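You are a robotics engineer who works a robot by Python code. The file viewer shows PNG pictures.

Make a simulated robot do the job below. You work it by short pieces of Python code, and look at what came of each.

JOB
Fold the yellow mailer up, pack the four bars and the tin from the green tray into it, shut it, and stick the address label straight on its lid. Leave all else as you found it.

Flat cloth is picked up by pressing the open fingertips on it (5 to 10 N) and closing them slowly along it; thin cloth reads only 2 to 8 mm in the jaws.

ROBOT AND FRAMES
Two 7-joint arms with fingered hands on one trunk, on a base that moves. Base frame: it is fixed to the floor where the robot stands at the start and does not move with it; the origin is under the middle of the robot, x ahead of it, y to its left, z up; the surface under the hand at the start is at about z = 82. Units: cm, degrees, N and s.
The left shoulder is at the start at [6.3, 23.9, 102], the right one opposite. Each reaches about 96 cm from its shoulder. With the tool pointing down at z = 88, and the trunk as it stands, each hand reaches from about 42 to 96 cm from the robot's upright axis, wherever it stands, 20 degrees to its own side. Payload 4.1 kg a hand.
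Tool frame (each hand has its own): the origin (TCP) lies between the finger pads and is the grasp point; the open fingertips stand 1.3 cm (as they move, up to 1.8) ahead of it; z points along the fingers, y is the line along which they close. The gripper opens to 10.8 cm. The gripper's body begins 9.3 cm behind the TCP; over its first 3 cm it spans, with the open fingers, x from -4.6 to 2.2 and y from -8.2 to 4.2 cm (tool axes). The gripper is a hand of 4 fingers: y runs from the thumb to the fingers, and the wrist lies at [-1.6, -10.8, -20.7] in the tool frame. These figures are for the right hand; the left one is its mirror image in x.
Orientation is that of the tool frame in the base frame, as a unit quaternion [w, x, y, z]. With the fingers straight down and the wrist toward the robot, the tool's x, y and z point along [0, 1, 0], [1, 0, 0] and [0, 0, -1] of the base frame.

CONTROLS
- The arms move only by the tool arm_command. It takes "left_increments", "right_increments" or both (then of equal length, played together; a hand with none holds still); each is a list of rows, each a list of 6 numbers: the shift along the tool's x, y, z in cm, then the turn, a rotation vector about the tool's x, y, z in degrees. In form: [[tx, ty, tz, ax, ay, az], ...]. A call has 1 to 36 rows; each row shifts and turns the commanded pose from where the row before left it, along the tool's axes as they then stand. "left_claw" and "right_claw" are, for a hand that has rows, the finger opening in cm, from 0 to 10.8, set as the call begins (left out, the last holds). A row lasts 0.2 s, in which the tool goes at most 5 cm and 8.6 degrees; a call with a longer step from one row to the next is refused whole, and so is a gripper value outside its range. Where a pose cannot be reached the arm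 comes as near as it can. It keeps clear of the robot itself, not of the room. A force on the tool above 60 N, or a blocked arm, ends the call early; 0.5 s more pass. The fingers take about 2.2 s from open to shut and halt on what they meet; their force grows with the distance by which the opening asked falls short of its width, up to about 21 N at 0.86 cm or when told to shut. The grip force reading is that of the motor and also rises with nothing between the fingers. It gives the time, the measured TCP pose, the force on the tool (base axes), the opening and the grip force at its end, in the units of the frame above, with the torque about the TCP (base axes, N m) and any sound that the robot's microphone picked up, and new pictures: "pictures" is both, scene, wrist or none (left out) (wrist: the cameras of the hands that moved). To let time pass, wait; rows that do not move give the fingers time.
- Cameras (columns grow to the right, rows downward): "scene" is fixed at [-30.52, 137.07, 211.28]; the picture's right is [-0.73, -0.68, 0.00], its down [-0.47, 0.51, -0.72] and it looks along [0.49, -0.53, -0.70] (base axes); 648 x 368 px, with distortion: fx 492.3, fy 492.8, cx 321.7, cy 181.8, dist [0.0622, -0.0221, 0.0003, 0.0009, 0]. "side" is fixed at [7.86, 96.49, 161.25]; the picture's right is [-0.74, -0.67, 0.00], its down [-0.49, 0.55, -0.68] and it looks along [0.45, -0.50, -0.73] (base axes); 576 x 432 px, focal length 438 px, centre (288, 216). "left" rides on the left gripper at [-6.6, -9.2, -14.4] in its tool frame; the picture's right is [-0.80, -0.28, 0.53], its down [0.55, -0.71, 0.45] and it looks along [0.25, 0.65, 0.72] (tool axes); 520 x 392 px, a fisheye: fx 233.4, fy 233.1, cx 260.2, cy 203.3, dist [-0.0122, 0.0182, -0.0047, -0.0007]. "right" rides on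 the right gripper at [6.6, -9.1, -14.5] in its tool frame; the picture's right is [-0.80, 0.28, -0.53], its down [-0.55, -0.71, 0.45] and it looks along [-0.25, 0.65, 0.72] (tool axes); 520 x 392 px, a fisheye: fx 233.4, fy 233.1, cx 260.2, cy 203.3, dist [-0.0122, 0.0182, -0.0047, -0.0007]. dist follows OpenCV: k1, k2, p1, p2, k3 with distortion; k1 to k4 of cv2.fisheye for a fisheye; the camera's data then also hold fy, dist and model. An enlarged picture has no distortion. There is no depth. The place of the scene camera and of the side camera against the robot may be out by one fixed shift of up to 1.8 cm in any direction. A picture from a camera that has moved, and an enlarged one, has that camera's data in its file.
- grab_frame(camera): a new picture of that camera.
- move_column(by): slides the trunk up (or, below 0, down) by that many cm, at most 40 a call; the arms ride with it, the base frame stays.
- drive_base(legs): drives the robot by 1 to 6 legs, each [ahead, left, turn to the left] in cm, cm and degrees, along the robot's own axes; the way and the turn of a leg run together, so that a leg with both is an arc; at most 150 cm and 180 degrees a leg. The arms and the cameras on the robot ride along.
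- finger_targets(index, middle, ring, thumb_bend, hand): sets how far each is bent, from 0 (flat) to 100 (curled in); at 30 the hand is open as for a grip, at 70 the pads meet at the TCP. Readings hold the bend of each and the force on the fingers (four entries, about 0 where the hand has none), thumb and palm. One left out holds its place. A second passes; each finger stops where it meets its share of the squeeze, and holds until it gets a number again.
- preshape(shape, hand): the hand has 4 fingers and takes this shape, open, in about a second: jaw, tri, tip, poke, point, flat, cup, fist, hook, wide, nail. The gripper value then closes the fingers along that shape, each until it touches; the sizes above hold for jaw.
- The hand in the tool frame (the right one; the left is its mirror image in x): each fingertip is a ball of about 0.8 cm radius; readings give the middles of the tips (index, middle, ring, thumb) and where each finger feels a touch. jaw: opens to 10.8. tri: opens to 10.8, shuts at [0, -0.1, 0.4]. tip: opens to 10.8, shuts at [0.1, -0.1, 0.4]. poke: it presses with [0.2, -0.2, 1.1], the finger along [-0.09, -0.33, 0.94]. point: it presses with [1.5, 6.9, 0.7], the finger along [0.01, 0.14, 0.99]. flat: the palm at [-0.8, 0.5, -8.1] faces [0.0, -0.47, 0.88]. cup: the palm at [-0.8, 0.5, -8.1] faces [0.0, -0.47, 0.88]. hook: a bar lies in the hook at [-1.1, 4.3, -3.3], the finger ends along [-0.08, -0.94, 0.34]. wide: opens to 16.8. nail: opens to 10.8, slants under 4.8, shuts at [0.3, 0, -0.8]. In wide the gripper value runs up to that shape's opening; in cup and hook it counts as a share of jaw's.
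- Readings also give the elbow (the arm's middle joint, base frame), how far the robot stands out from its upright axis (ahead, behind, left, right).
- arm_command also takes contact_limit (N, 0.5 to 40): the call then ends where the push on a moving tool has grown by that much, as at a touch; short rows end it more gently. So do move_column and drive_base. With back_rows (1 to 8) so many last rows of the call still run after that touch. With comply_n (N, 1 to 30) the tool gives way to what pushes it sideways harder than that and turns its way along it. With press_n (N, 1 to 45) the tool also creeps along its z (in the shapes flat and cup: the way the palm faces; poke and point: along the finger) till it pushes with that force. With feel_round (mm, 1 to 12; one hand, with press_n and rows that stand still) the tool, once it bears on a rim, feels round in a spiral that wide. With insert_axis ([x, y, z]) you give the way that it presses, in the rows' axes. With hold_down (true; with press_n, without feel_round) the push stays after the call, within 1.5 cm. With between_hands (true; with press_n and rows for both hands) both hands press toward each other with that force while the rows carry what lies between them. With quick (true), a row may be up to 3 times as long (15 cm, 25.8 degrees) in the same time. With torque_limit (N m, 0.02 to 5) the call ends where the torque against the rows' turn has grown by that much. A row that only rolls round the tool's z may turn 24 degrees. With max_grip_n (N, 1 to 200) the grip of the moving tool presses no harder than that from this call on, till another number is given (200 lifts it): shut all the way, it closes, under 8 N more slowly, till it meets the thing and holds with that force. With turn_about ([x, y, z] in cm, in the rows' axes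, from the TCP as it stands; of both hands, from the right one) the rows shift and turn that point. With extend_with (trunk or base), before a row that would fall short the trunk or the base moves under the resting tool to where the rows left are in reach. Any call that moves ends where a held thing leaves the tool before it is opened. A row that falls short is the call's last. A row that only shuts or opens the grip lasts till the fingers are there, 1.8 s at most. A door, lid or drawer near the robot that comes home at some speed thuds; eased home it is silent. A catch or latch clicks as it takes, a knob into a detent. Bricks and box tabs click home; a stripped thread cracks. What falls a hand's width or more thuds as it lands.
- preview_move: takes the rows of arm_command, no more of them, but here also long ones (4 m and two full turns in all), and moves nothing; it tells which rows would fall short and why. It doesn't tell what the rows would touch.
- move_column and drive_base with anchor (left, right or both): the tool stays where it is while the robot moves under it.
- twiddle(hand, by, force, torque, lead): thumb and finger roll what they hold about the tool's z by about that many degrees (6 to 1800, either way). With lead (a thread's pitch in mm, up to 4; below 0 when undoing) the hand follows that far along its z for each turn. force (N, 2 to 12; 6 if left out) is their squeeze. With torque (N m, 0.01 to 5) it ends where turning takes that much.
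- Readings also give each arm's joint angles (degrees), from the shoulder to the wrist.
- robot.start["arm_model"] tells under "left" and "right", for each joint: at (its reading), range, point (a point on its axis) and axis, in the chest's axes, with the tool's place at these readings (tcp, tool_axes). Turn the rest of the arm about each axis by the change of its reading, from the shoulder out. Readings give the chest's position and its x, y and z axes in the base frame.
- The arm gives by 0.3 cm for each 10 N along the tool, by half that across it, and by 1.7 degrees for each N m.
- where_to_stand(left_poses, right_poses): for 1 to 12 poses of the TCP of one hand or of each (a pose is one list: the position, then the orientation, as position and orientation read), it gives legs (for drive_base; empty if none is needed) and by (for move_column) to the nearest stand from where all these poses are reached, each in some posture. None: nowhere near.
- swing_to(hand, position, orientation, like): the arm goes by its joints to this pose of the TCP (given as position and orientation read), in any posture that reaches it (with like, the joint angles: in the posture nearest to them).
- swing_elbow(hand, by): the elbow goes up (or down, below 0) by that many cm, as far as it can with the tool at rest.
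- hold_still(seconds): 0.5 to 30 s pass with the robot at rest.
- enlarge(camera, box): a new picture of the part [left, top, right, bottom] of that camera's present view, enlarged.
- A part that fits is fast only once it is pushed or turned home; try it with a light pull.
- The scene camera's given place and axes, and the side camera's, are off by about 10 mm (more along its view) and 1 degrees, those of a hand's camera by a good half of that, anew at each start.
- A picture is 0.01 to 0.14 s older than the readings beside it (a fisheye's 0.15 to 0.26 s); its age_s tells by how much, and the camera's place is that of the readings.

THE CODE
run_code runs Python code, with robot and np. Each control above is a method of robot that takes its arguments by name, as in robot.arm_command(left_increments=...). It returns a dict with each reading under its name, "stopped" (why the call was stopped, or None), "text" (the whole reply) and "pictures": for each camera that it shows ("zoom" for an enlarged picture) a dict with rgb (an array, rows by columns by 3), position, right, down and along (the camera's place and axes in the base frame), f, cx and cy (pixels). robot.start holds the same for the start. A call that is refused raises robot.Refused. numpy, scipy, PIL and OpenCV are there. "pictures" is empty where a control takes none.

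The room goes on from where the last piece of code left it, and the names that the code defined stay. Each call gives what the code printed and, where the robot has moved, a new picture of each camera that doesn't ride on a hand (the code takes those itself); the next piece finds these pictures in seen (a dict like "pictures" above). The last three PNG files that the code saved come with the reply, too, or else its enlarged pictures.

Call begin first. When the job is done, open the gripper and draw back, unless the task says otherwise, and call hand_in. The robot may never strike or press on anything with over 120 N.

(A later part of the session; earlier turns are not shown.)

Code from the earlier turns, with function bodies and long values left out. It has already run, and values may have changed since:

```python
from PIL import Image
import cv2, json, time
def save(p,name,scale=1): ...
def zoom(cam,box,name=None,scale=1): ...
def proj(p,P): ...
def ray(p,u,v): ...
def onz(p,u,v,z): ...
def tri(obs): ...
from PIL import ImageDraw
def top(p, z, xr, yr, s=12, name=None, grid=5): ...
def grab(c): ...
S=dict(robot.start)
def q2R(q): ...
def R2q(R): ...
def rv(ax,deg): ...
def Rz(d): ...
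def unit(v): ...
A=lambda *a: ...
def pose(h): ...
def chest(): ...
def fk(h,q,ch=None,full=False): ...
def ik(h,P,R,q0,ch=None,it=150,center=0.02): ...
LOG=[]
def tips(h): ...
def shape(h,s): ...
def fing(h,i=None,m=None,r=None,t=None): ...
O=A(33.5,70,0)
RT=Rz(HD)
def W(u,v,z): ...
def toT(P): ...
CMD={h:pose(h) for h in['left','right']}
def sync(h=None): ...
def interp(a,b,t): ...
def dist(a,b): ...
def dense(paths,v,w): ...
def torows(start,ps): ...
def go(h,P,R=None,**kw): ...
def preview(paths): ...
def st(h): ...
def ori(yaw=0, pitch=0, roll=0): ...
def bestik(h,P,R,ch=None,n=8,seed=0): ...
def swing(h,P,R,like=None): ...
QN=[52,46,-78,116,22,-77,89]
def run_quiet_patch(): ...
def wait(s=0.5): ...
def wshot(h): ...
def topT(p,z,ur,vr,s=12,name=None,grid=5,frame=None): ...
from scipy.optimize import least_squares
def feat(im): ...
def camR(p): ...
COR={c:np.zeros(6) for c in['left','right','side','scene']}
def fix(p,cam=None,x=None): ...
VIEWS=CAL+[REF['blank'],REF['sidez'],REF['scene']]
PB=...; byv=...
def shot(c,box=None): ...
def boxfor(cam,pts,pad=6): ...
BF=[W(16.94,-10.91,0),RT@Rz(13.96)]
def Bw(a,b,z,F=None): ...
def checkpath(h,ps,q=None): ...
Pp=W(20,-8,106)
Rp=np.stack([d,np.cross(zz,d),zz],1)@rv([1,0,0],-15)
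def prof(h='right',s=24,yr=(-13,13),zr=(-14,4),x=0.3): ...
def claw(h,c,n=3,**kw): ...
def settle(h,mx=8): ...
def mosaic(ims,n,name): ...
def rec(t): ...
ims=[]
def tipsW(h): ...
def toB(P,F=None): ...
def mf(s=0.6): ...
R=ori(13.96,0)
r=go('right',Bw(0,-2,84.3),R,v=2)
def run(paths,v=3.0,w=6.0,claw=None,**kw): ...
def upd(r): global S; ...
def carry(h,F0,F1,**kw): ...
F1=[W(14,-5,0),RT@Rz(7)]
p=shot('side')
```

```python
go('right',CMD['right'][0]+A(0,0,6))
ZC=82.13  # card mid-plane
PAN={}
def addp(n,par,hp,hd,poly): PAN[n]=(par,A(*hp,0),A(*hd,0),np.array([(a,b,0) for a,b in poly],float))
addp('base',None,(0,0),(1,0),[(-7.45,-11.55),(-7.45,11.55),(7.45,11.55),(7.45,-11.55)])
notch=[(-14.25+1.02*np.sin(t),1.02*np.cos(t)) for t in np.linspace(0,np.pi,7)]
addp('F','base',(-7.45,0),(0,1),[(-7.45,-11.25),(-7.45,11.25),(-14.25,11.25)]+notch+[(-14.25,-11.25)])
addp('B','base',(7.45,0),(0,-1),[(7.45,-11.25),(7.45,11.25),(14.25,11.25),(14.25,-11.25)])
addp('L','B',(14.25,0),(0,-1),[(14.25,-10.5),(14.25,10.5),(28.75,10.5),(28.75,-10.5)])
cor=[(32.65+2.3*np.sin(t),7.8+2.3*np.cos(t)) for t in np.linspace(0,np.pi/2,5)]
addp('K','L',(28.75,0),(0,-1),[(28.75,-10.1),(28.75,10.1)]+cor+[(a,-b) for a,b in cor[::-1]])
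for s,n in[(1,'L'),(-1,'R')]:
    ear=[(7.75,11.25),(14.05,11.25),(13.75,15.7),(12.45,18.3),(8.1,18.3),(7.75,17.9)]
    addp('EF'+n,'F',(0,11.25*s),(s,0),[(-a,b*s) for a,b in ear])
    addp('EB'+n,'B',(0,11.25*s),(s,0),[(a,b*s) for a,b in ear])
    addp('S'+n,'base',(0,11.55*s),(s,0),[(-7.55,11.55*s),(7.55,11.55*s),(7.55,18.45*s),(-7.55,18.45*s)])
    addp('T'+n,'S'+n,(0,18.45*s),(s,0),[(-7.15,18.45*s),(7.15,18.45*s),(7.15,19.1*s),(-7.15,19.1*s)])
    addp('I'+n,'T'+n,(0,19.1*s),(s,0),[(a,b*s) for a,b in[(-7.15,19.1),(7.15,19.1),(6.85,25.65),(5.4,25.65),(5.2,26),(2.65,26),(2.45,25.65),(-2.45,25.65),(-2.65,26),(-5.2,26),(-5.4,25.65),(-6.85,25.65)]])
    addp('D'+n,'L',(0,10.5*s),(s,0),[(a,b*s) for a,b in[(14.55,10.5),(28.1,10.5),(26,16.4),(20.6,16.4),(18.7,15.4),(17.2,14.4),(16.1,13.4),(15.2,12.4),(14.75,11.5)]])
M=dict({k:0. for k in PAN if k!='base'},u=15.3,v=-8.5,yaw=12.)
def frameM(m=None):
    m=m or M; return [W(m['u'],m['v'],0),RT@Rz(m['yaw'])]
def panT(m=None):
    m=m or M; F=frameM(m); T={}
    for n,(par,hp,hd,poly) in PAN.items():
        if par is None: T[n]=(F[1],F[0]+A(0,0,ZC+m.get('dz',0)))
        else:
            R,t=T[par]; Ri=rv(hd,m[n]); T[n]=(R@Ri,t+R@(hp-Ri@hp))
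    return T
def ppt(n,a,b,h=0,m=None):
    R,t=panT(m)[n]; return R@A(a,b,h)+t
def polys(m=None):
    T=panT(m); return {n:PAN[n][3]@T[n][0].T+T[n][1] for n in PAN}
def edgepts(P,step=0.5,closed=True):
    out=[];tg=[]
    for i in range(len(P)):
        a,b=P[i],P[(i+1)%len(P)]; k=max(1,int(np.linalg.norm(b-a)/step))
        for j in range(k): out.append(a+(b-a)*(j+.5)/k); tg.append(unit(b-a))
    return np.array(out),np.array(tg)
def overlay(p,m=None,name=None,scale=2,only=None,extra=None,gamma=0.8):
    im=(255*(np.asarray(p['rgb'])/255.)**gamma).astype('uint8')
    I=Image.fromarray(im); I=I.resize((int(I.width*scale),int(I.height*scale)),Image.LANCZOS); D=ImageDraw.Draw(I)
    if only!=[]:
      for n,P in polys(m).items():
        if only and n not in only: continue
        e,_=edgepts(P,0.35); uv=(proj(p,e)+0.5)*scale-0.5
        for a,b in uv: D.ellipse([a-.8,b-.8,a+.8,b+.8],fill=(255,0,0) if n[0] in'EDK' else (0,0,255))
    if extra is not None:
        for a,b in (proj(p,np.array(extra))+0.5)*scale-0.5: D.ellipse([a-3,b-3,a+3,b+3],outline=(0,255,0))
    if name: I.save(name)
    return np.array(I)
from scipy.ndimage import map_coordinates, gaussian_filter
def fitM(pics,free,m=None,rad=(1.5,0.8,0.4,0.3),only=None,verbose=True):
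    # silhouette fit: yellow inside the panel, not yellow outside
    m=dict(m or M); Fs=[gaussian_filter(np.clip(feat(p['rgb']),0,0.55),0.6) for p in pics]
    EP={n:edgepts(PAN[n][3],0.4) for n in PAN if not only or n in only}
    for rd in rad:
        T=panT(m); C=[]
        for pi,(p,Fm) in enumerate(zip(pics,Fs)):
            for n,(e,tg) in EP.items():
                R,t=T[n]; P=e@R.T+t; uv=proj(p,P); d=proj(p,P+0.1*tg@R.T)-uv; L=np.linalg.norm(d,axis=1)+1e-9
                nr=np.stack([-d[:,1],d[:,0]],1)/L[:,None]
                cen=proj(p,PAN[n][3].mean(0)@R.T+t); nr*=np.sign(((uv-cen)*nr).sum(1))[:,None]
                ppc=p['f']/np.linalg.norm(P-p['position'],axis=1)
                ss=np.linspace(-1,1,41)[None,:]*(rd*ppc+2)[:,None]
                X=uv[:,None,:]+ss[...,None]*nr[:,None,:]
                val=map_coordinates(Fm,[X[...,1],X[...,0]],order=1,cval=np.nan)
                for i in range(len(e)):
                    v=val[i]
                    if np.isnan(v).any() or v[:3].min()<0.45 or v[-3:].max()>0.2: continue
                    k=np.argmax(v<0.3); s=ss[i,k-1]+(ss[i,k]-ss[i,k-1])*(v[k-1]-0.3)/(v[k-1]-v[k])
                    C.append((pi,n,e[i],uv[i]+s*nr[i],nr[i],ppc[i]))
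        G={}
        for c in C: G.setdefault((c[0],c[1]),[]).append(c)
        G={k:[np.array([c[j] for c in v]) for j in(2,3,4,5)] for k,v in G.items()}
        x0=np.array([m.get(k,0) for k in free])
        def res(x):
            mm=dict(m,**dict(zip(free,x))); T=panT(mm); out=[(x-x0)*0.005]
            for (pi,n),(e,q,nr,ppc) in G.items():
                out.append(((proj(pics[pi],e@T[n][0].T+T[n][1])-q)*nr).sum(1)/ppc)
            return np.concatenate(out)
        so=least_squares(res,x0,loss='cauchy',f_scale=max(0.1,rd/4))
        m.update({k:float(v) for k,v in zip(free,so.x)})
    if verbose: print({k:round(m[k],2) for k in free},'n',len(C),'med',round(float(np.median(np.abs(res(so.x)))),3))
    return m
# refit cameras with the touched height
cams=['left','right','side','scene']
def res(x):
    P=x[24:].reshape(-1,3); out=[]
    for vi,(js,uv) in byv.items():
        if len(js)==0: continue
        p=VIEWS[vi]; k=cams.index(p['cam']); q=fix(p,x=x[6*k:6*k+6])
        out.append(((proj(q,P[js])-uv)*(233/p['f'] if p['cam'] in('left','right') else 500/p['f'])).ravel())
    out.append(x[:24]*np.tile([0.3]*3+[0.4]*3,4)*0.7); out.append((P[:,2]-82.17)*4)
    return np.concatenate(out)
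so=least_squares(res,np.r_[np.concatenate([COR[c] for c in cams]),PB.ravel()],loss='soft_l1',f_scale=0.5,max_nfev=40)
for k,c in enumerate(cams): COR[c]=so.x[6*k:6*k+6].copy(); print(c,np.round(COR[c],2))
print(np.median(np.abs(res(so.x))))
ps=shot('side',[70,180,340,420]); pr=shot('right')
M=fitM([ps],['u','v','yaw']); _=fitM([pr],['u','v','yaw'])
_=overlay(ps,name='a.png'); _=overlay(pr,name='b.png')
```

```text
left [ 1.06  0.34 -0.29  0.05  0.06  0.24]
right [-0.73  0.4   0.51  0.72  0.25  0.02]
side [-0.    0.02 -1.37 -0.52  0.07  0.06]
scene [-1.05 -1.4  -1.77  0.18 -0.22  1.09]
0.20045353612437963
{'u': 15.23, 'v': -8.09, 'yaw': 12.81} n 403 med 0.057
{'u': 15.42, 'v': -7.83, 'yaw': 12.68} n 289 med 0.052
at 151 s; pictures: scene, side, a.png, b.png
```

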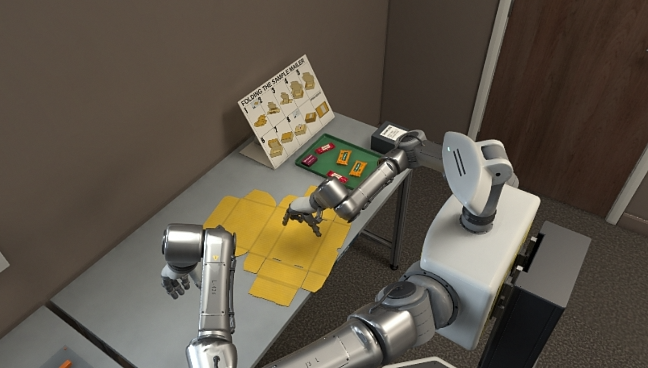

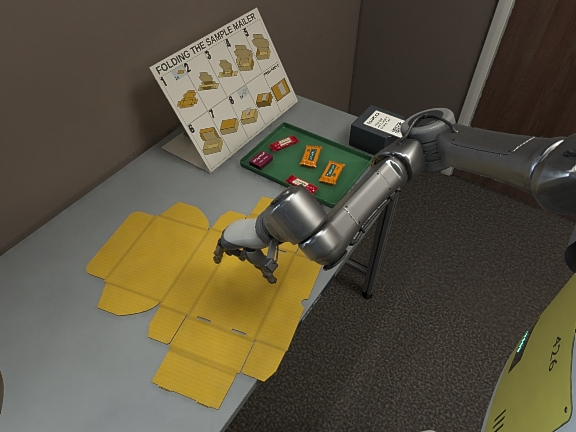

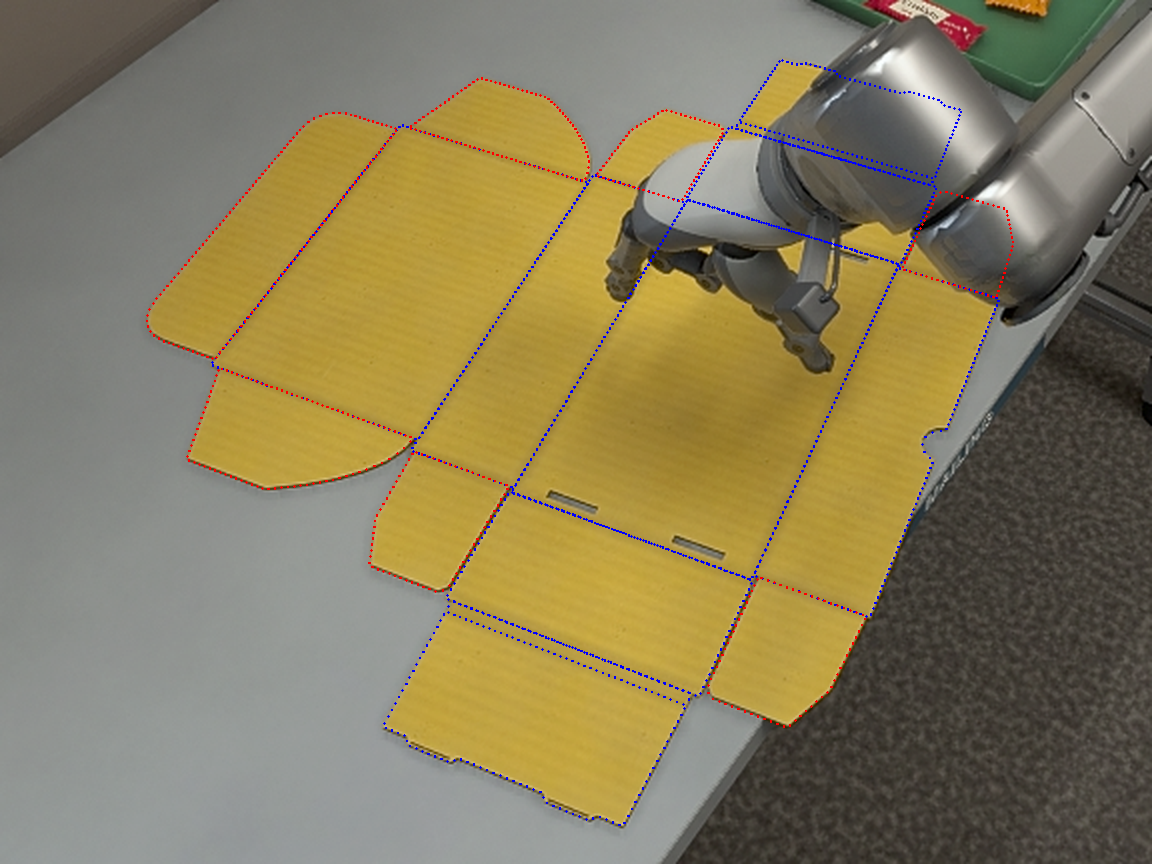

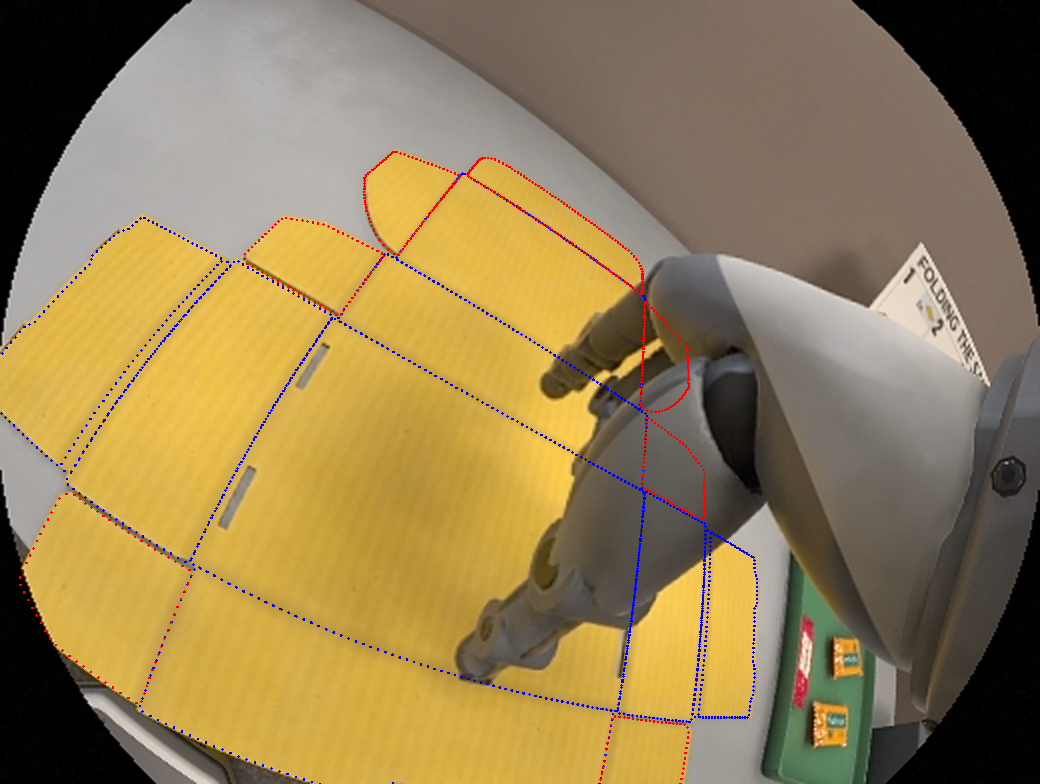

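```python
shape('right','wide'); claw('right',16.8); settle('right'); print(tips('right'))
def press(h,target=4,step=0.15,mx=15,d=A(0,0,-1),verbose=True):
    for k in range(mx):
        go(h,CMD[h][0]+d*step); ff=S[h+'_finger forces']
        if sum(ff[:5])>target: break
    if verbose: print('press',h,np.round(toT(CMD[h][0]),2),ff,S[h+'_wrist_force'])
BF=frameM(); t=tips('right'); pit=np.degrees(np.arctan2(t[1,2]-t[3,2],t[1,1]-t[3,1])); print(pit)
R=ori(M['yaw'],pit); low=(t@R.T)[:,2].min()
go('right',Bw(5,0,90),R); go('right',Bw(5,0,83.4-low),R,v=1.5); press('right',5)
print(toB(tipsW('right')),S['right_touch'],tips('right'))
F1=[W(12,-4,0),RT@Rz(6)]
carry('right',BF,F1,v=0.6,w=1); st('right'); print(S['right_touch'],tips('right'))
ps=shot('side',[70,180,340,432]); M=fitM([ps],['u','v','yaw'],dict(M,u=12.5,v=-4.5,yaw=7),rad=(3,2,1,.5,.3)); _=overlay(ps,name='a.png')
```

```text
[[ 0.8   9.19 -1.9 ]
 [-1.    9.18 -1.79]
 [-2.88  9.14 -2.31]
 [-1.09 -8.95 -1.68]]
-0.3476259465951327
press right [20.11 -6.99 80.92] [0.0, 1.5, 0.0, 0.1, 4.0, 0.0] [0.1, -1.6, 4.9]
[[14.07099557  1.07740909 82.9904879 ]
 [14.0711931  -0.75211737 83.11789638]
 [14.0430829  -2.60110308 83.41565746]
 [-4.2305607  -0.94357779 82.93998992]] [None, [-1.0, 9.65, -1.14], None, [-0.92, -9.06, -0.97]] [[ 0.8   9.19 -1.9 ]
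 [-1.03  9.18 -2.02]
 [-2.88  9.14 -2.31]
 [-1.13 -9.12 -1.67]]
right uvz [16.85 -3.53 81.11] err [-0.12 -0.05  0.19] F [ 2.1 -1.4  5.2] ff [0.2, 4.6, 0.0, 0.0, 3.7, 0.0] q [50, 33, -75, 103, 20, -74, 80]
[None, [-1.12, 9.73, -1.2], None, [-1.04, -9.02, -0.97]] [[ 0.86  9.23 -2.01]
 [-0.98  9.23 -1.96]
 [-2.88  9.14 -2.31]
 [-1.02 -9.02 -1.73]]
{'u': 12.54, 'v': -5.62, 'yaw': 10.26} n 462 med 0.069
at 160 s; pictures: scene, side, a.png
```

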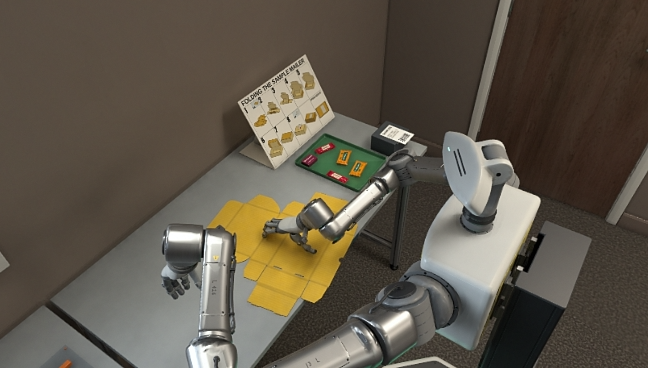

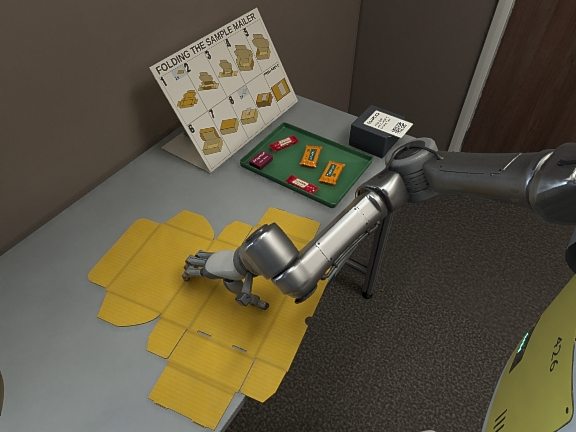

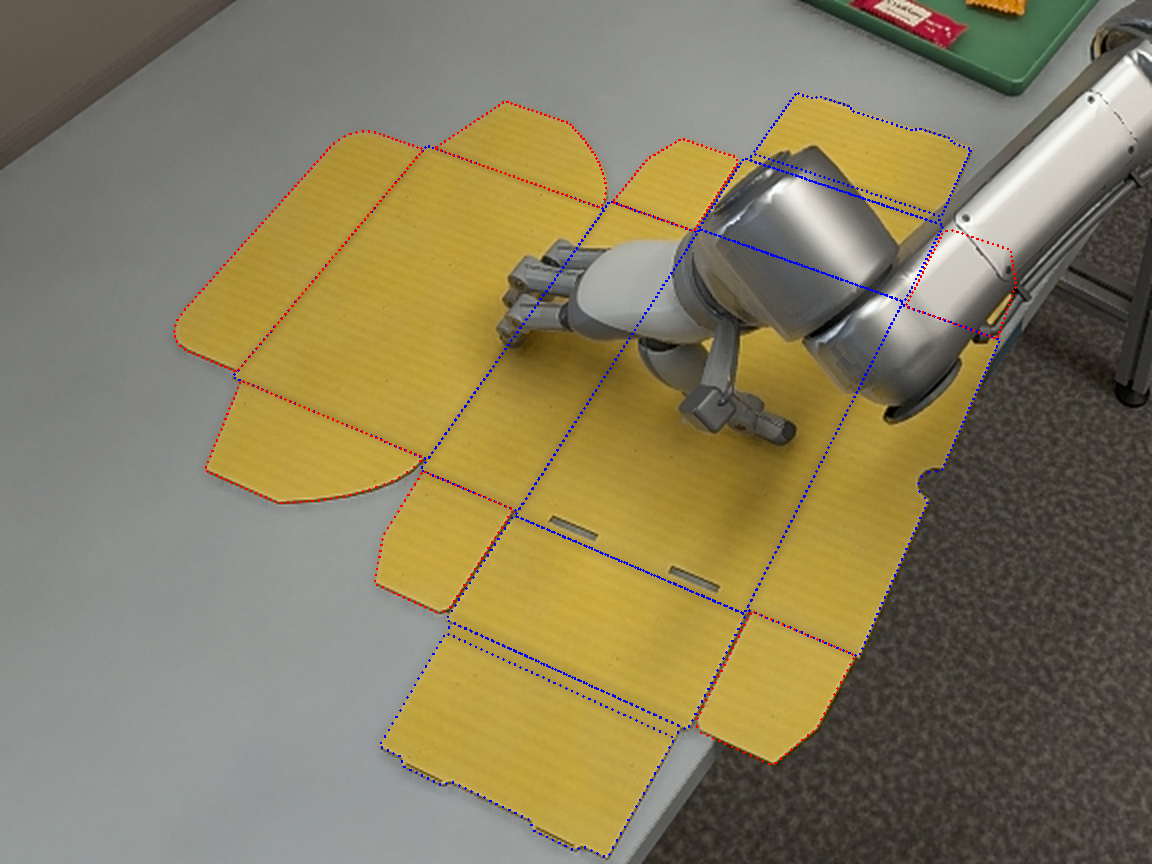

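```python
BF=frameM(); F1=[W(11.6,1.5,0),RT@Rz(5)]
carry('right',BF,F1,v=0.6,w=1); st('right')
go('right',CMD['right'][0]+A(0,0,8))
ps=shot('side',[50,180,340,432]); M=fitM([ps],['u','v','yaw'],dict(M,u=11.8,v=0.5,yaw=8),rad=(3,2,1,.5,.3)); _=topT(ps,82.2,(-10,55),(-35,35),12,'a.png')
```

```text
right uvz [16.09  3.11 81.2 ] err [-0.12 -0.11  0.28] F [-0.1 -2.2  6.4] ff [0.0, 2.2, 0.0, 0.0, 4.0, 0.1] q [52, 22, -76, 98, 18, -82, 86]
{'u': 11.87, 'v': -1.16, 'yaw': 9.77} n 398 med 0.071
at 165 s; pictures: scene, side, a.png
```

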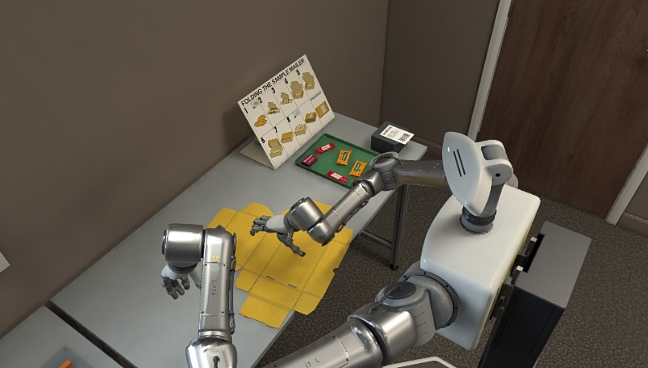

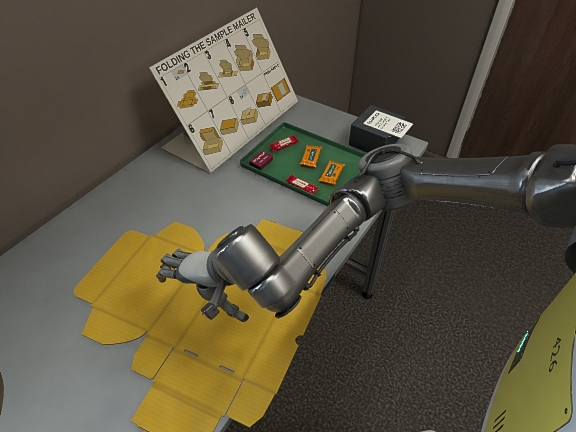

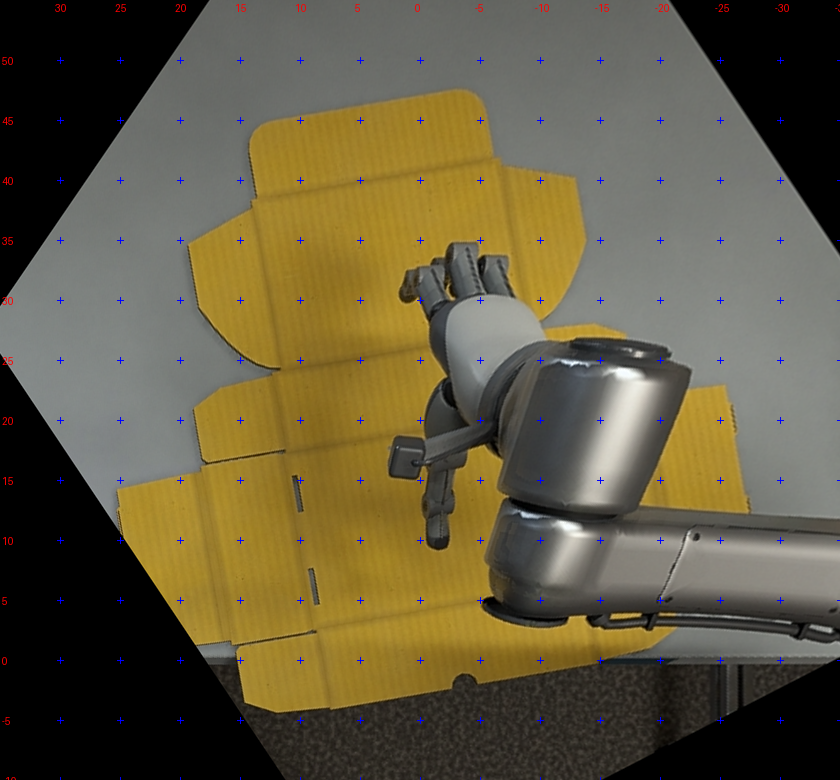

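```python
def elbow2(a,t,l1,l2,sg):
    d=t-a; L=np.linalg.norm(d[1:]); L=min(L,l1+l2-1e-3); x=(l1*l1-l2*l2+L*L)/(2*L); hh=np.sqrt(max(l1*l1-x*x,0))
    e=unit(np.r_[0,d[1:]]); n=A(0,e[2],-e[1])*sg
    p=a+e*x+n*hh; p[0]=a[0]+d[0]*x/L; return p
def cap(a,b,r1,r2=None,tag='',step=0.7):
    r2=r1 if r2 is None else r2; a=np.array(a,float); b=np.array(b,float); k=max(1,int(np.ceil(np.linalg.norm(b-a)/step)))
    return [(a+(b-a)*t,r1+(r2-r1)*t,tag) for t in np.linspace(0,1,k+1)]
def handmodel(h,t=None,nail=False):
    t=np.array(tips(h) if t is None else t,float).copy(); sg=1 if h=='right' else -1; t[:,0]*=sg
    sp=[]
    sp+=cap((-1.6,-10.8,-20.7),(-1.4,-6,-14.5),4.3,3.6,'wrist',1.5)+cap((-1.4,-6,-14.5),(-1.2,-2,-11.3),3.4,2.5,'palm',1.2)
    for x in(0.8,-1.2,-3.2): sp+=cap((x,-3,-11.8),(x,2.6,-9.2),1.9,1.5,'palm',1.2)
    sp+=cap((6.6,-9.1,-14.5),(7.1,-10.4,-16),2.1,2.1,'cam')+cap((7,-10.4,-16),(1,-9,-17),1,1,'cam',1.2)
    for i,(mc,nm) in enumerate([((1.2,3.3,-8.7),'idx'),((-1,3.4,-8.9),'mid'),((-3.3,3.0,-9.3),'ring')]):
        mc=A(*mc); tp=t[i]; L=np.linalg.norm(tp-mc); l1=[5.0,5.6,5.3][i]
        if i==0 and nail: dip=tp+A(0,1.65,-0.8); pip=elbow2(mc,dip,l1,2.8,1)
        elif L<6.3:
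            pip=A(mc[0]+0.2,3.3,-3.3-0.7*(i==2)); dip=A(tp[0],0.2,-3.4-0.7*(i==2))
        else:
            pip=elbow2(mc,tp,l1,[4.45,4.9,4.6][i],1); dip=pip+(tp-pip)*0.62
        sp+=cap(mc,pip,1.0,0.92,nm)+cap(pip,dip,0.88,0.82,nm)+cap(dip,tp,0.8,0.78,nm+'tip')
    tb=A(0.6,-3.3,-10.3); tp=t[3]
    if nail: ip=tp+A(0,-2.3,-0.9); mcp=elbow2(tb,ip,5.0,3.6,-1)
    elif tp[1]>2.5 and np.linalg.norm(tp-tb)<10.5: mcp=A(0.8,-2,-5.3); ip=A(1,1,-2.9)
    elif np.linalg.norm(tp-tb)<8.5: mcp=A(0,-4.9,-5.5); ip=A(0.4,-2.3,-2.9)
    else: mcp=elbow2(tb,tp,5.0,5.85,-1); ip=mcp+(tp-mcp)*0.6
    sp+=cap(tb,mcp,1.6,1.3,'thb')+cap(mcp,ip,1.05,0.98,'thb')+cap(ip,tp,0.88,0.8,'thbtip')
    C=np.array([s[0] for s in sp]); C[:,0]*=sg
    return C,np.array([s[1] for s in sp]),np.array([s[2] for s in sp])
def dpoly(X,n,T):
    R,t=T[n]; L=(X-t)@R; P=PAN[n][3][:,:2]; q=L[:,:2]; d=np.full(len(q),1e9); ins=np.zeros(len(q),bool)
    for i in range(len(P)):
        a,b=P[i],P[(i+1)%len(P)]; e=b-a; s=np.clip((q-a)@e/(e@e),0,1); d=np.minimum(d,np.linalg.norm(q-a-s[:,None]*e,axis=1))
        if e[1]!=0: ins^=((a[1]>q[:,1])!=(b[1]>q[:,1]))&(q[:,0]<e[0]*(q[:,1]-a[1])/e[1]+a[0])
    d[ins]=0; return np.hypot(d,L[:,2])-0.08
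def dbox(Xt,lo,hi):
    d=np.maximum(np.array(lo)-Xt,Xt-np.array(hi)); return np.linalg.norm(np.maximum(d,0),axis=1)+np.minimum(d.max(1),0)
ZT=82.05
OBS={'table':((0.2,-78,70),(64,130,ZT)),'tray':((9.5,-61,80),(40.5,-37.5,84.3)),'board':((43,-78,80),(64,-31,113)),'printer':((14,-82,80),(31,-63,92)),'wall':((62,-200,0),(90,200,300))}
def clear(h,P,R,hm,m=None,other=None,lim=1.0,skip=()):
    C,r,tag=hm; X=C@R.T+P; out={}
    Xt=(X-O)@RT
    def put(n,d):
        for tg in set(tag):
            if (n,tg) in skip or n in skip: continue
            v=d[tag==tg].min()
            if v<lim: out[n+':'+tg]=round(float(v),1)
    for n,(lo,hi) in OBS.items(): put(n,dbox(Xt,lo,hi)-r)
    if m is not False:
        T=panT(m)
        for n in PAN: put(n,dpoly(X,n,T)-r)
    if other is not None:
        (P2,R2),(C2,r2,t2)=other; X2=C2@R2.T+P2
        put('other',(np.linalg.norm(X[:,None]-X2[None],axis=2)-r2[None]).min(1)-r-1.0)
    return out
def at(tp,X,R): return (np.asarray(X)-R@np.asarray(tp),R)
def mir(h,t): return A(t[0]*(1 if h=='right' else -1),t[1],t[2])
TP0=np.array([[1.2,10.41,-2.68],[-1.11,-0.8,-6.05],[-2.72,-1.05,-6.82],[1.09,3.47,-2.87]])
TP15=TP0.copy(); TP15[0]=[1.1,8.52,-0.83]
def mt(h,T): return np.array([mir(h,t) for t in T])
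BF=frameM(); Y=M['yaw']
hmR=handmodel('right',TP15); hmL=handmodel('left',mt('left',TP0))
holdR=at(TP15[0],Bw(3,-5,82.95),ori(Y+75,-20))
print(checkpath('right',[holdR]),clear('right',*holdR,hmR,dict(M,F=130)))
# finger elevation el: pitch = el+41
def frontpose(th,r=5.6,b=5,yaw=-25):
    el=np.interp(th,[0,30,130],[-12,-20,-40])
    return at(mir('left',TP0[0]),ppt('F',-7.45-r,b,-0.88,dict(M,F=th)),ori(Y+yaw,el+41))
ths=[-5,0,15,30,60,90,110,130]
for th,c in zip(ths,checkpath('left',[frontpose(t) for t in ths],QN)):
    print(th,c,clear('left',*frontpose(th),hmL,dict(M,F=max(th,0)),(holdR,hmR)))
```

```text
[([67, 46, -79, 99, 83, -60, -20], np.float64(0.0), np.float64(0.0), 45, [-4.0, -43.0, 117.0])] {'table:idxtip': 0.1, 'base:idxtip': -0.0}
-5 ([12, 37, -90, 111, -57, -70, 99], np.float64(0.0), np.float64(0.0), 33, [-30.0, 44.0, 92.0]) {'F:idx': -0.1, 'F:idxtip': -0.1}
0 ([5, 35, -82, 112, -60, -64, 93], np.float64(0.0), np.float64(0.0), 32, [-35.0, 44.0, 91.0]) {'F:idx': -0.6, 'F:idxtip': -0.5}
15 ([0, 34, -76, 118, -53, -64, 82], np.float64(0.0), np.float64(0.0), 26, [-37.0, 43.0, 91.0]) {'F:idx': -0.3, 'F:idxtip': -0.3}
30 ([-2, 32, -72, 124, -46, -66, 71], np.float64(0.0), np.float64(0.0), 20, [-39.0, 42.0, 90.0]) {'F:idx': 0.0, 'F:idxtip': -0.0}
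60 ([-1, 28, -67, 132, -34, -75, 57], np.float64(0.0), np.float64(0.0), 12, [-38.0, 40.0, 89.0]) {'F:idx': 0.6, 'F:idxtip': 0.0}
90 ([1, 24, -60, 135, -22, -84, 47], np.float64(0.0), np.float64(0.0), 9, [-36.0, 37.0, 88.0]) {'F:idxtip': 0.0}
110 ([3, 20, -55, 135, -15, -90, 42], np.float64(0.0), np.float64(0.0), 9, [-34.0, 35.0, 87.0]) {'F:idxtip': 0.0}
130 ([6, 18, -51, 134, -9, -94, 40], np.float64(0.0), np.float64(0.0), 10, [-32.0, 33.0, 87.0]) {'F:idxtip': 0.0}
at 165 s; pictures: none, as the robot has not moved
```

```python
def point(h,b):
    shape(h,'point'); fing(h,i=b); settle(h); return tips(h)[0]
def safe(h,ps,m=None,lim=0.6,n=1.5,other=True,skip=()):
    hm=handmodel(h,nail=(S[h+'_shape']=='nail' and S[h+'_opening']<5)); o='left' if h=='right' else 'right'
    oth=(pose(o),handmodel(o)) if other else None; worst={}
    for P,R in dense({h:ps},n,8)[h]:
        for k,v in clear(h,P,R,hm,m,oth,lim,skip).items(): worst[k]=min(worst.get(k,9),v)
    return worst
def up(p,d): return (p[0]+A(0,0,d),p[1])
def sh(p,d): return (p[0]+np.asarray(d),p[1])
go('right',CMD['right'][0]+A(0,0,4))
tr=point('right',15); tl=point('left',0); print(tr,tl)
holdR=at(tr,Bw(3,-5,83.2),ori(Y+75,-20))
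ps=[up(holdR,8),up(holdR,1.5)]; print(safe('right',ps)); run({'right':ps}); run({'right':[holdR]},v=0.7); press('right',3.5,0.12); st('right')
p0=frontpose(-14); pre=sh(p0,RT@A(-5,0,0))
ps=[(W(-5,30,104),ori(-10,10)),up(pre,12),pre]; print(safe('left',ps)); print(preview({'left':ps+[p0]+[frontpose(t) for t in ths]}))
```

```text
[ 1.01  8.3  -0.67] [-1.25 10.36 -2.58]
{}
press right [ 15.95 -13.66  84.69] [4.9, 0.0, 0.0, 0.0, 0.1, 0.0] [-0.7, 2.6, 5.7]
right uvz [ 15.84 -13.53  85.01] err [-0.11  0.13  0.32] F [-0.3  2.7  5.7] ff [4.9, 0.0, 0.0, 0.0, 0.1, 0.0] q [61, 45, -71, 99, 79, -65, -21]
{}
left hand would fall short: row 1, 2, 3, 4, 5, 6, 7, 8, 9, 10, 11, 12 (row 1: joint 4 at its end (1 is at the shoulder); short by 10.1 cm and 17.0 degrees; another posture of the arm reaches the last pose; with extend_with the robot looks for a place from which the rows are in reach)
left fingertips at the last pose, as now bent (base frame): [[39.5, 73.9, 86.7], [28.7, 77.6, 89.9], [28.6, 79.3, 90.7], [32.8, 74.9, 86.9]]
at 184 s; pictures: scene, side
```

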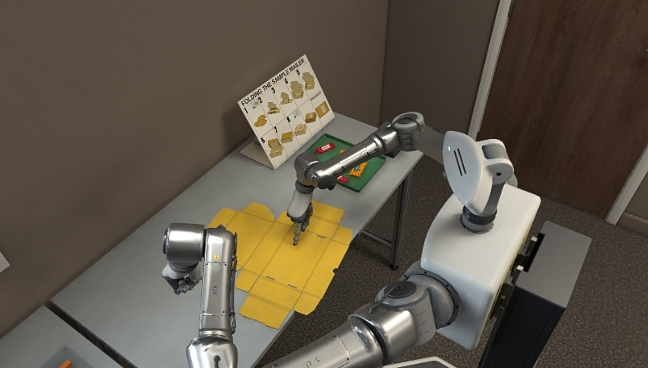

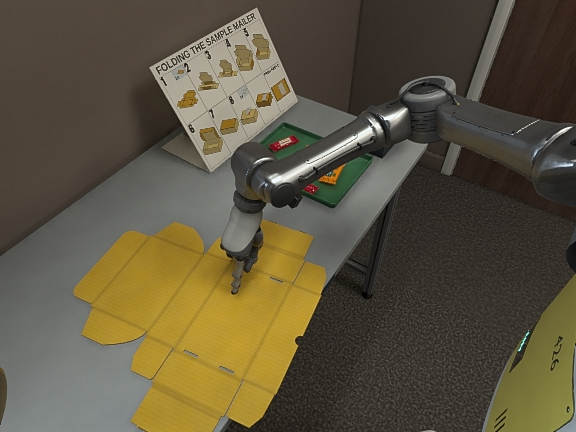

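```python
run({'right':[up(holdR,6)]})
upd(robot.drive_base(legs=[[-8,0,0]])); sync(); print(S['robot x, y, heading'])
ps=[up(holdR,6),up(holdR,1.5)]; print(safe('right',ps)); run({'right':ps})
st('right')
ps=[(W(-3,28,100),ori(-15,10)),up(pre,10),pre]; print(safe('left',ps)); print(preview({'left':ps+[p0]+[frontpose(t) for t in ths]}))
p=shot('right'); M=fitM([p],['u','v','yaw']); _=fitM([shot('side')],['u','v','yaw'])
```

```text
[-19.9, 62.5, 8.2]
{}
right uvz [ 15.91 -13.75  87.11] err [-0.04 -0.09  0.2 ] F [-0.2 -0.7 -0.3] ff [0.0, 0.0, 0.0, 0.0, 0.1, 0.0] q [67, 38, -68, 80, 85, -70, -33]
{}
every row is in reach
left fingertips at the last pose, as now bent (base frame): [[39.5, 73.9, 86.9], [28.7, 77.6, 90.0], [28.6, 79.3, 90.8], [32.7, 74.9, 87.0]]
{'u': 11.94, 'v': -1.25, 'yaw': 9.77} n 384 med 0.109
{'u': 11.94, 'v': -1.09, 'yaw': 9.68} n 395 med 0.103
at 188 s; pictures: scene, side
```

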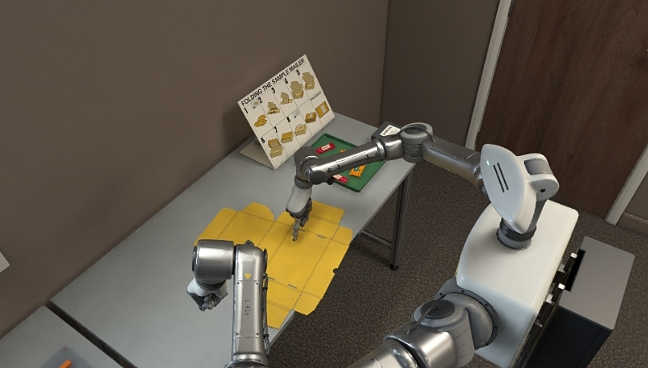

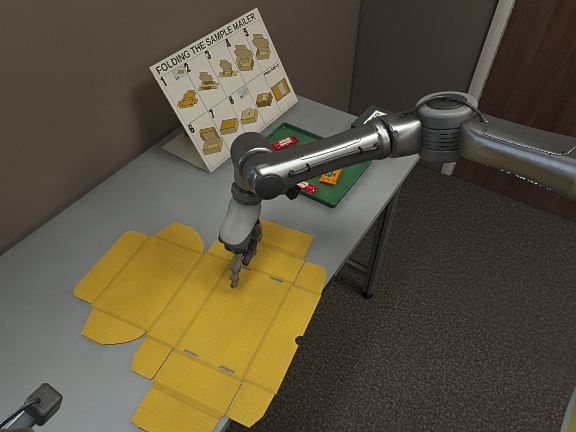

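```python
run({'right':[holdR]},v=0.7); press('right',3.0,0.1)
r=run({'left':ps}); st('left')
r=run({'left':[p0]},v=1)
def touchW(h):
    P,R=pose(h); return [None if t is None else P+R@np.array(t) for t in (S.get(h+'_touch') or [])]
def tB(h): return [None if t is None else np.round(toB(t,frameM()),2).tolist() for t in touchW(h)]
for th in [-5,5,15,30,45,60]:
    run({'left':[frontpose(th)]},v=0.8,w=3); f=mf()
    print(th,S['left_finger forces'],f['left'],tB('left'),np.round(toB(tipsW('left')[0],frameM()),2),S['right_finger forces'][0])
ps_=shot('side',[120,200,360,432]); _=overlay(ps_,dict(M,F=60),name='a.png')
_=overlay(shot('right'),dict(M,F=60),name='b.png')
```

```text
press right [ 15.95 -13.66  84.21] [3.9, 0.0, 0.0, 0.0, 0.0, 0.1] [1.4, -0.6, 4.1]
left uvz [-13.79   4.84  72.29] err [-0.11  0.01 -0.24] F [ 0.2 -0.1  0.4] ff [0.1, 0.0, 0.0, 0.1, 0.0, 0.0] q [41, 33, -120, 109, -43, -89, 121]
-5 [0.1, 0.1, 0.1, 0.1, 0.0, 0.0] [ 0.09 -0.05  0.1 ] [] [-12.98   4.86  80.35] 3.6
5 [0.1, 0.0, 0.1, 0.1, 0.0, 0.0] [-0.35 -0.4  -0.96] [] [-13.08   4.98  81.24] 3.7
15 [1.2, 0.0, 0.1, 0.1, 0.0, 0.0] [-0.16 -0.25 -0.88] [[-13.3, 5.26, 82.79], None, None, None] [-13.17   4.92  82.06] 3.8
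30 [2.1, 0.0, 0.0, 0.0, 0.0, 0.0] [-0.79 -0.29 -2.17] [[-12.48, 5.29, 84.65], None, None, None] [-12.61   5.02  83.8 ] 7.0
45 [2.3, 0.0, 0.0, 0.0, 0.0, 0.1] [-0.69  0.19 -2.89] [[-12.15, 5.28, 85.32], None, None, None] [-12.35   4.89  84.47] 7.4
60 [3.0, 0.0, 0.0, 0.0, 0.1, 0.1] [-2.12 -0.5  -2.86] [[-11.21, 5.47, 87.14], None, None, None] [-10.95   5.16  86.  ] 9.1
at 214 s; pictures: scene, side, a.png, b.png
```

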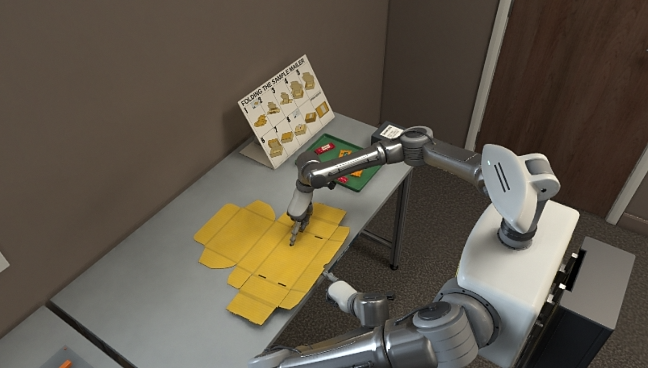

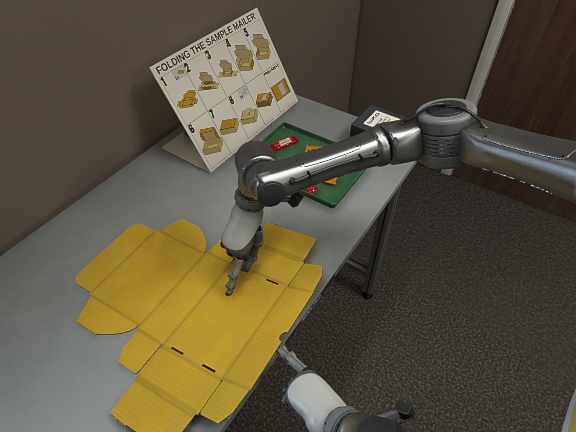

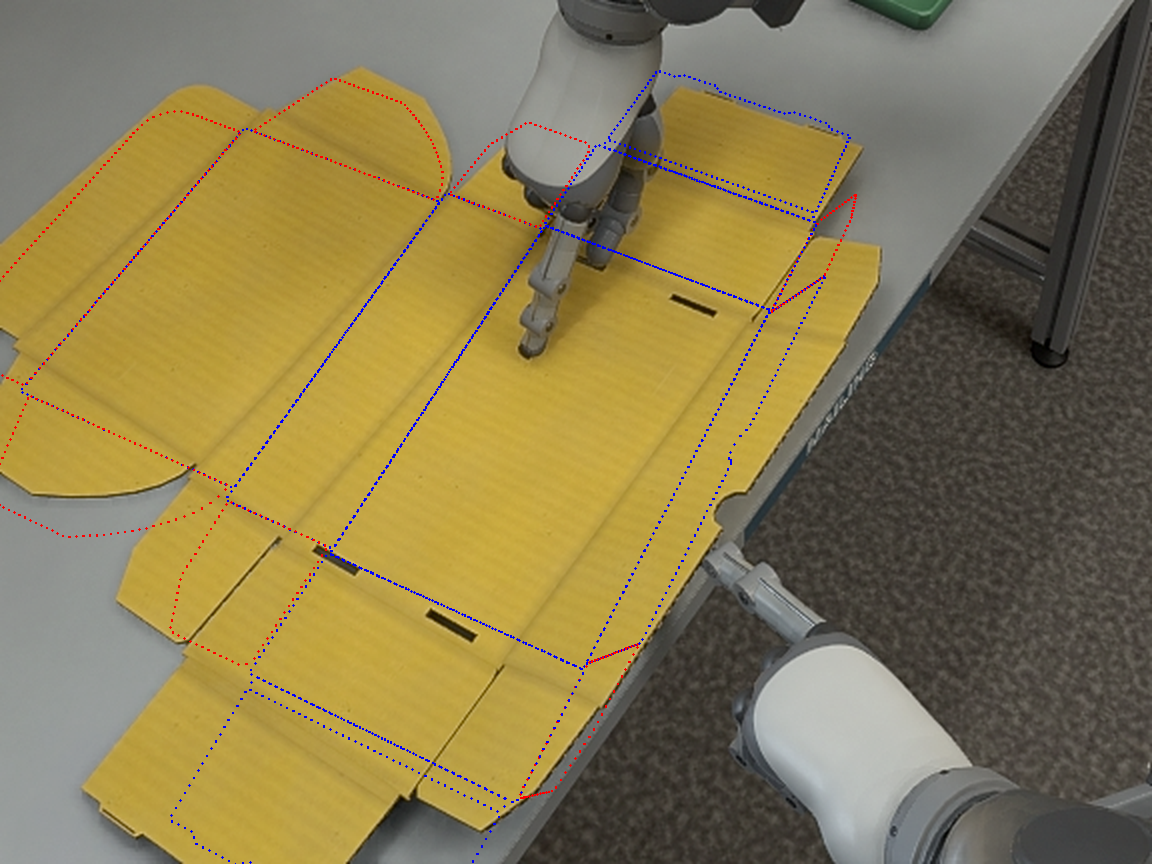

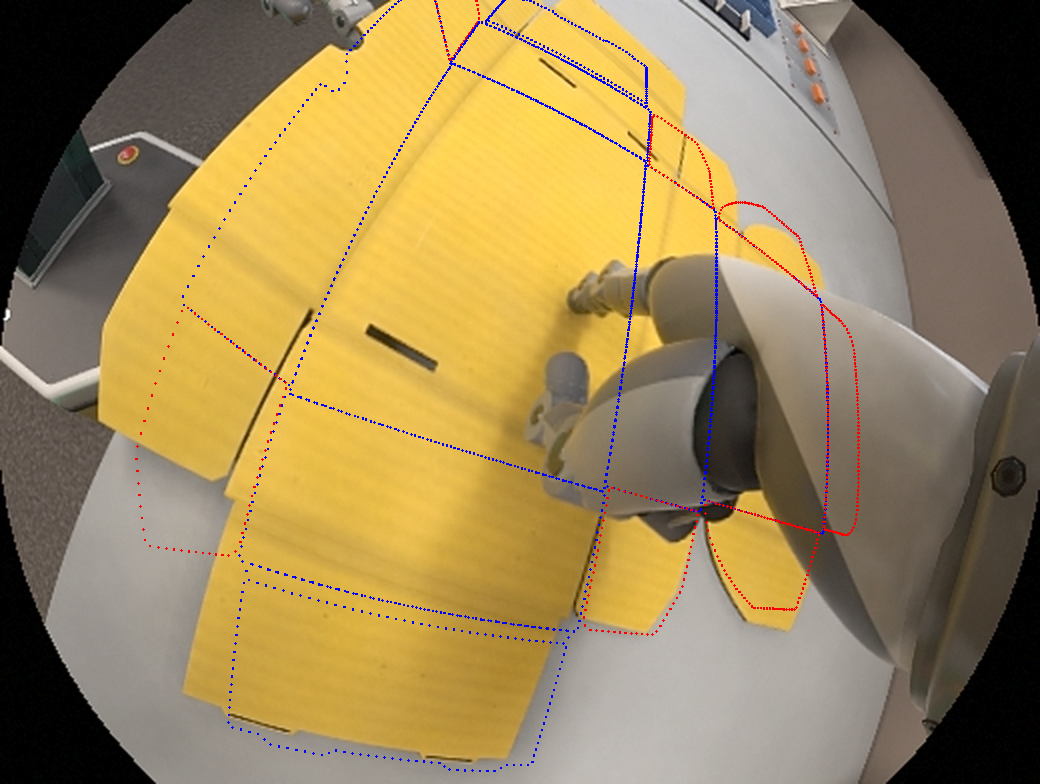

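```python
def panT(m=None):
    m=m or M; F=frameM(m); T={}
    for n,(par,hp,hd,poly) in PAN.items():
        if par is None: T[n]=(F[1]@rv([0,1,0],m.get('ty',0))@rv([1,0,0],m.get('tx',0)),F[0]+A(0,0,ZC+m.get('dz',0)))
        else:
            R,t=T[par]; Ri=rv(hd,m[n]); T[n]=(R@Ri,t+R@(hp-Ri@hp))
    return T
pp=[shot('side'),shot('right'),shot('scene',[180,170,380,340])]
m=fitM(pp,['u','v','yaw','dz','tx','ty','F','B','L','SL','SR'],dict(M,u=13.5,v=-1,yaw=0,dz=1.2,ty=8,F=20,B=8),rad=(3,3,2,2,1,.5,.3))
_=overlay(pp[0],m,'a.png')
for th in [45,30,15,0,-14]:
    run({'left':[frontpose(th)]},v=0.8,w=3); print(th,S['left_finger forces'],S['right_finger forces'])
run({'left':[pre]})
pp=[shot('side'),shot('right'),shot('scene',[180,170,380,340])]
M=fitM(pp,['u','v','yaw','F','B','L','SL','SR'],dict(m,dz=0,tx=0,ty=0,F=10,B=0,L=0,SL=0,SR=0),rad=(3,3,2,2,1,.5,.3))
_=overlay(pp[0],M,'b.png')
```

```text
{'u': 12.85, 'v': 0.43, 'yaw': 3.07, 'dz': 1.58, 'tx': -0.18, 'ty': 7.32, 'F': 15.46, 'B': 3.44, 'L': 3.87, 'SL': -0.63, 'SR': 0.34} n 1161 med 0.073
45 [1.9, 0.1, 0.1, 0.0, 0.1, 0.0] [6.3, 0.0, 0.1, 0.0, 0.0, 0.0]
30 [2.1, 0.0, 0.0, 0.0, 0.0, 0.0] [5.9, 0.0, 0.1, 0.0, 0.1, 0.0]
15 [1.5, 0.0, 0.0, 0.1, 0.1, 0.0] [4.6, 0.0, 0.0, 0.0, 0.0, 0.1]
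0 [0.0, 0.0, 0.1, 0.0, 0.0, 0.1] [3.0, 0.0, 0.0, 0.1, 0.0, 0.0]
-14 [0.0, 0.0, 0.1, 0.0, 0.0, 0.0] [3.0, 0.1, 0.1, 0.0, 0.0, 0.0]
{'u': 12.13, 'v': -0.21, 'yaw': 5.47, 'F': 1.41, 'B': 2.4, 'L': -2.55, 'SL': 0.67, 'SR': 2.1} n 1177 med 0.078
at 220 s; pictures: scene, side, a.png, b.png
```

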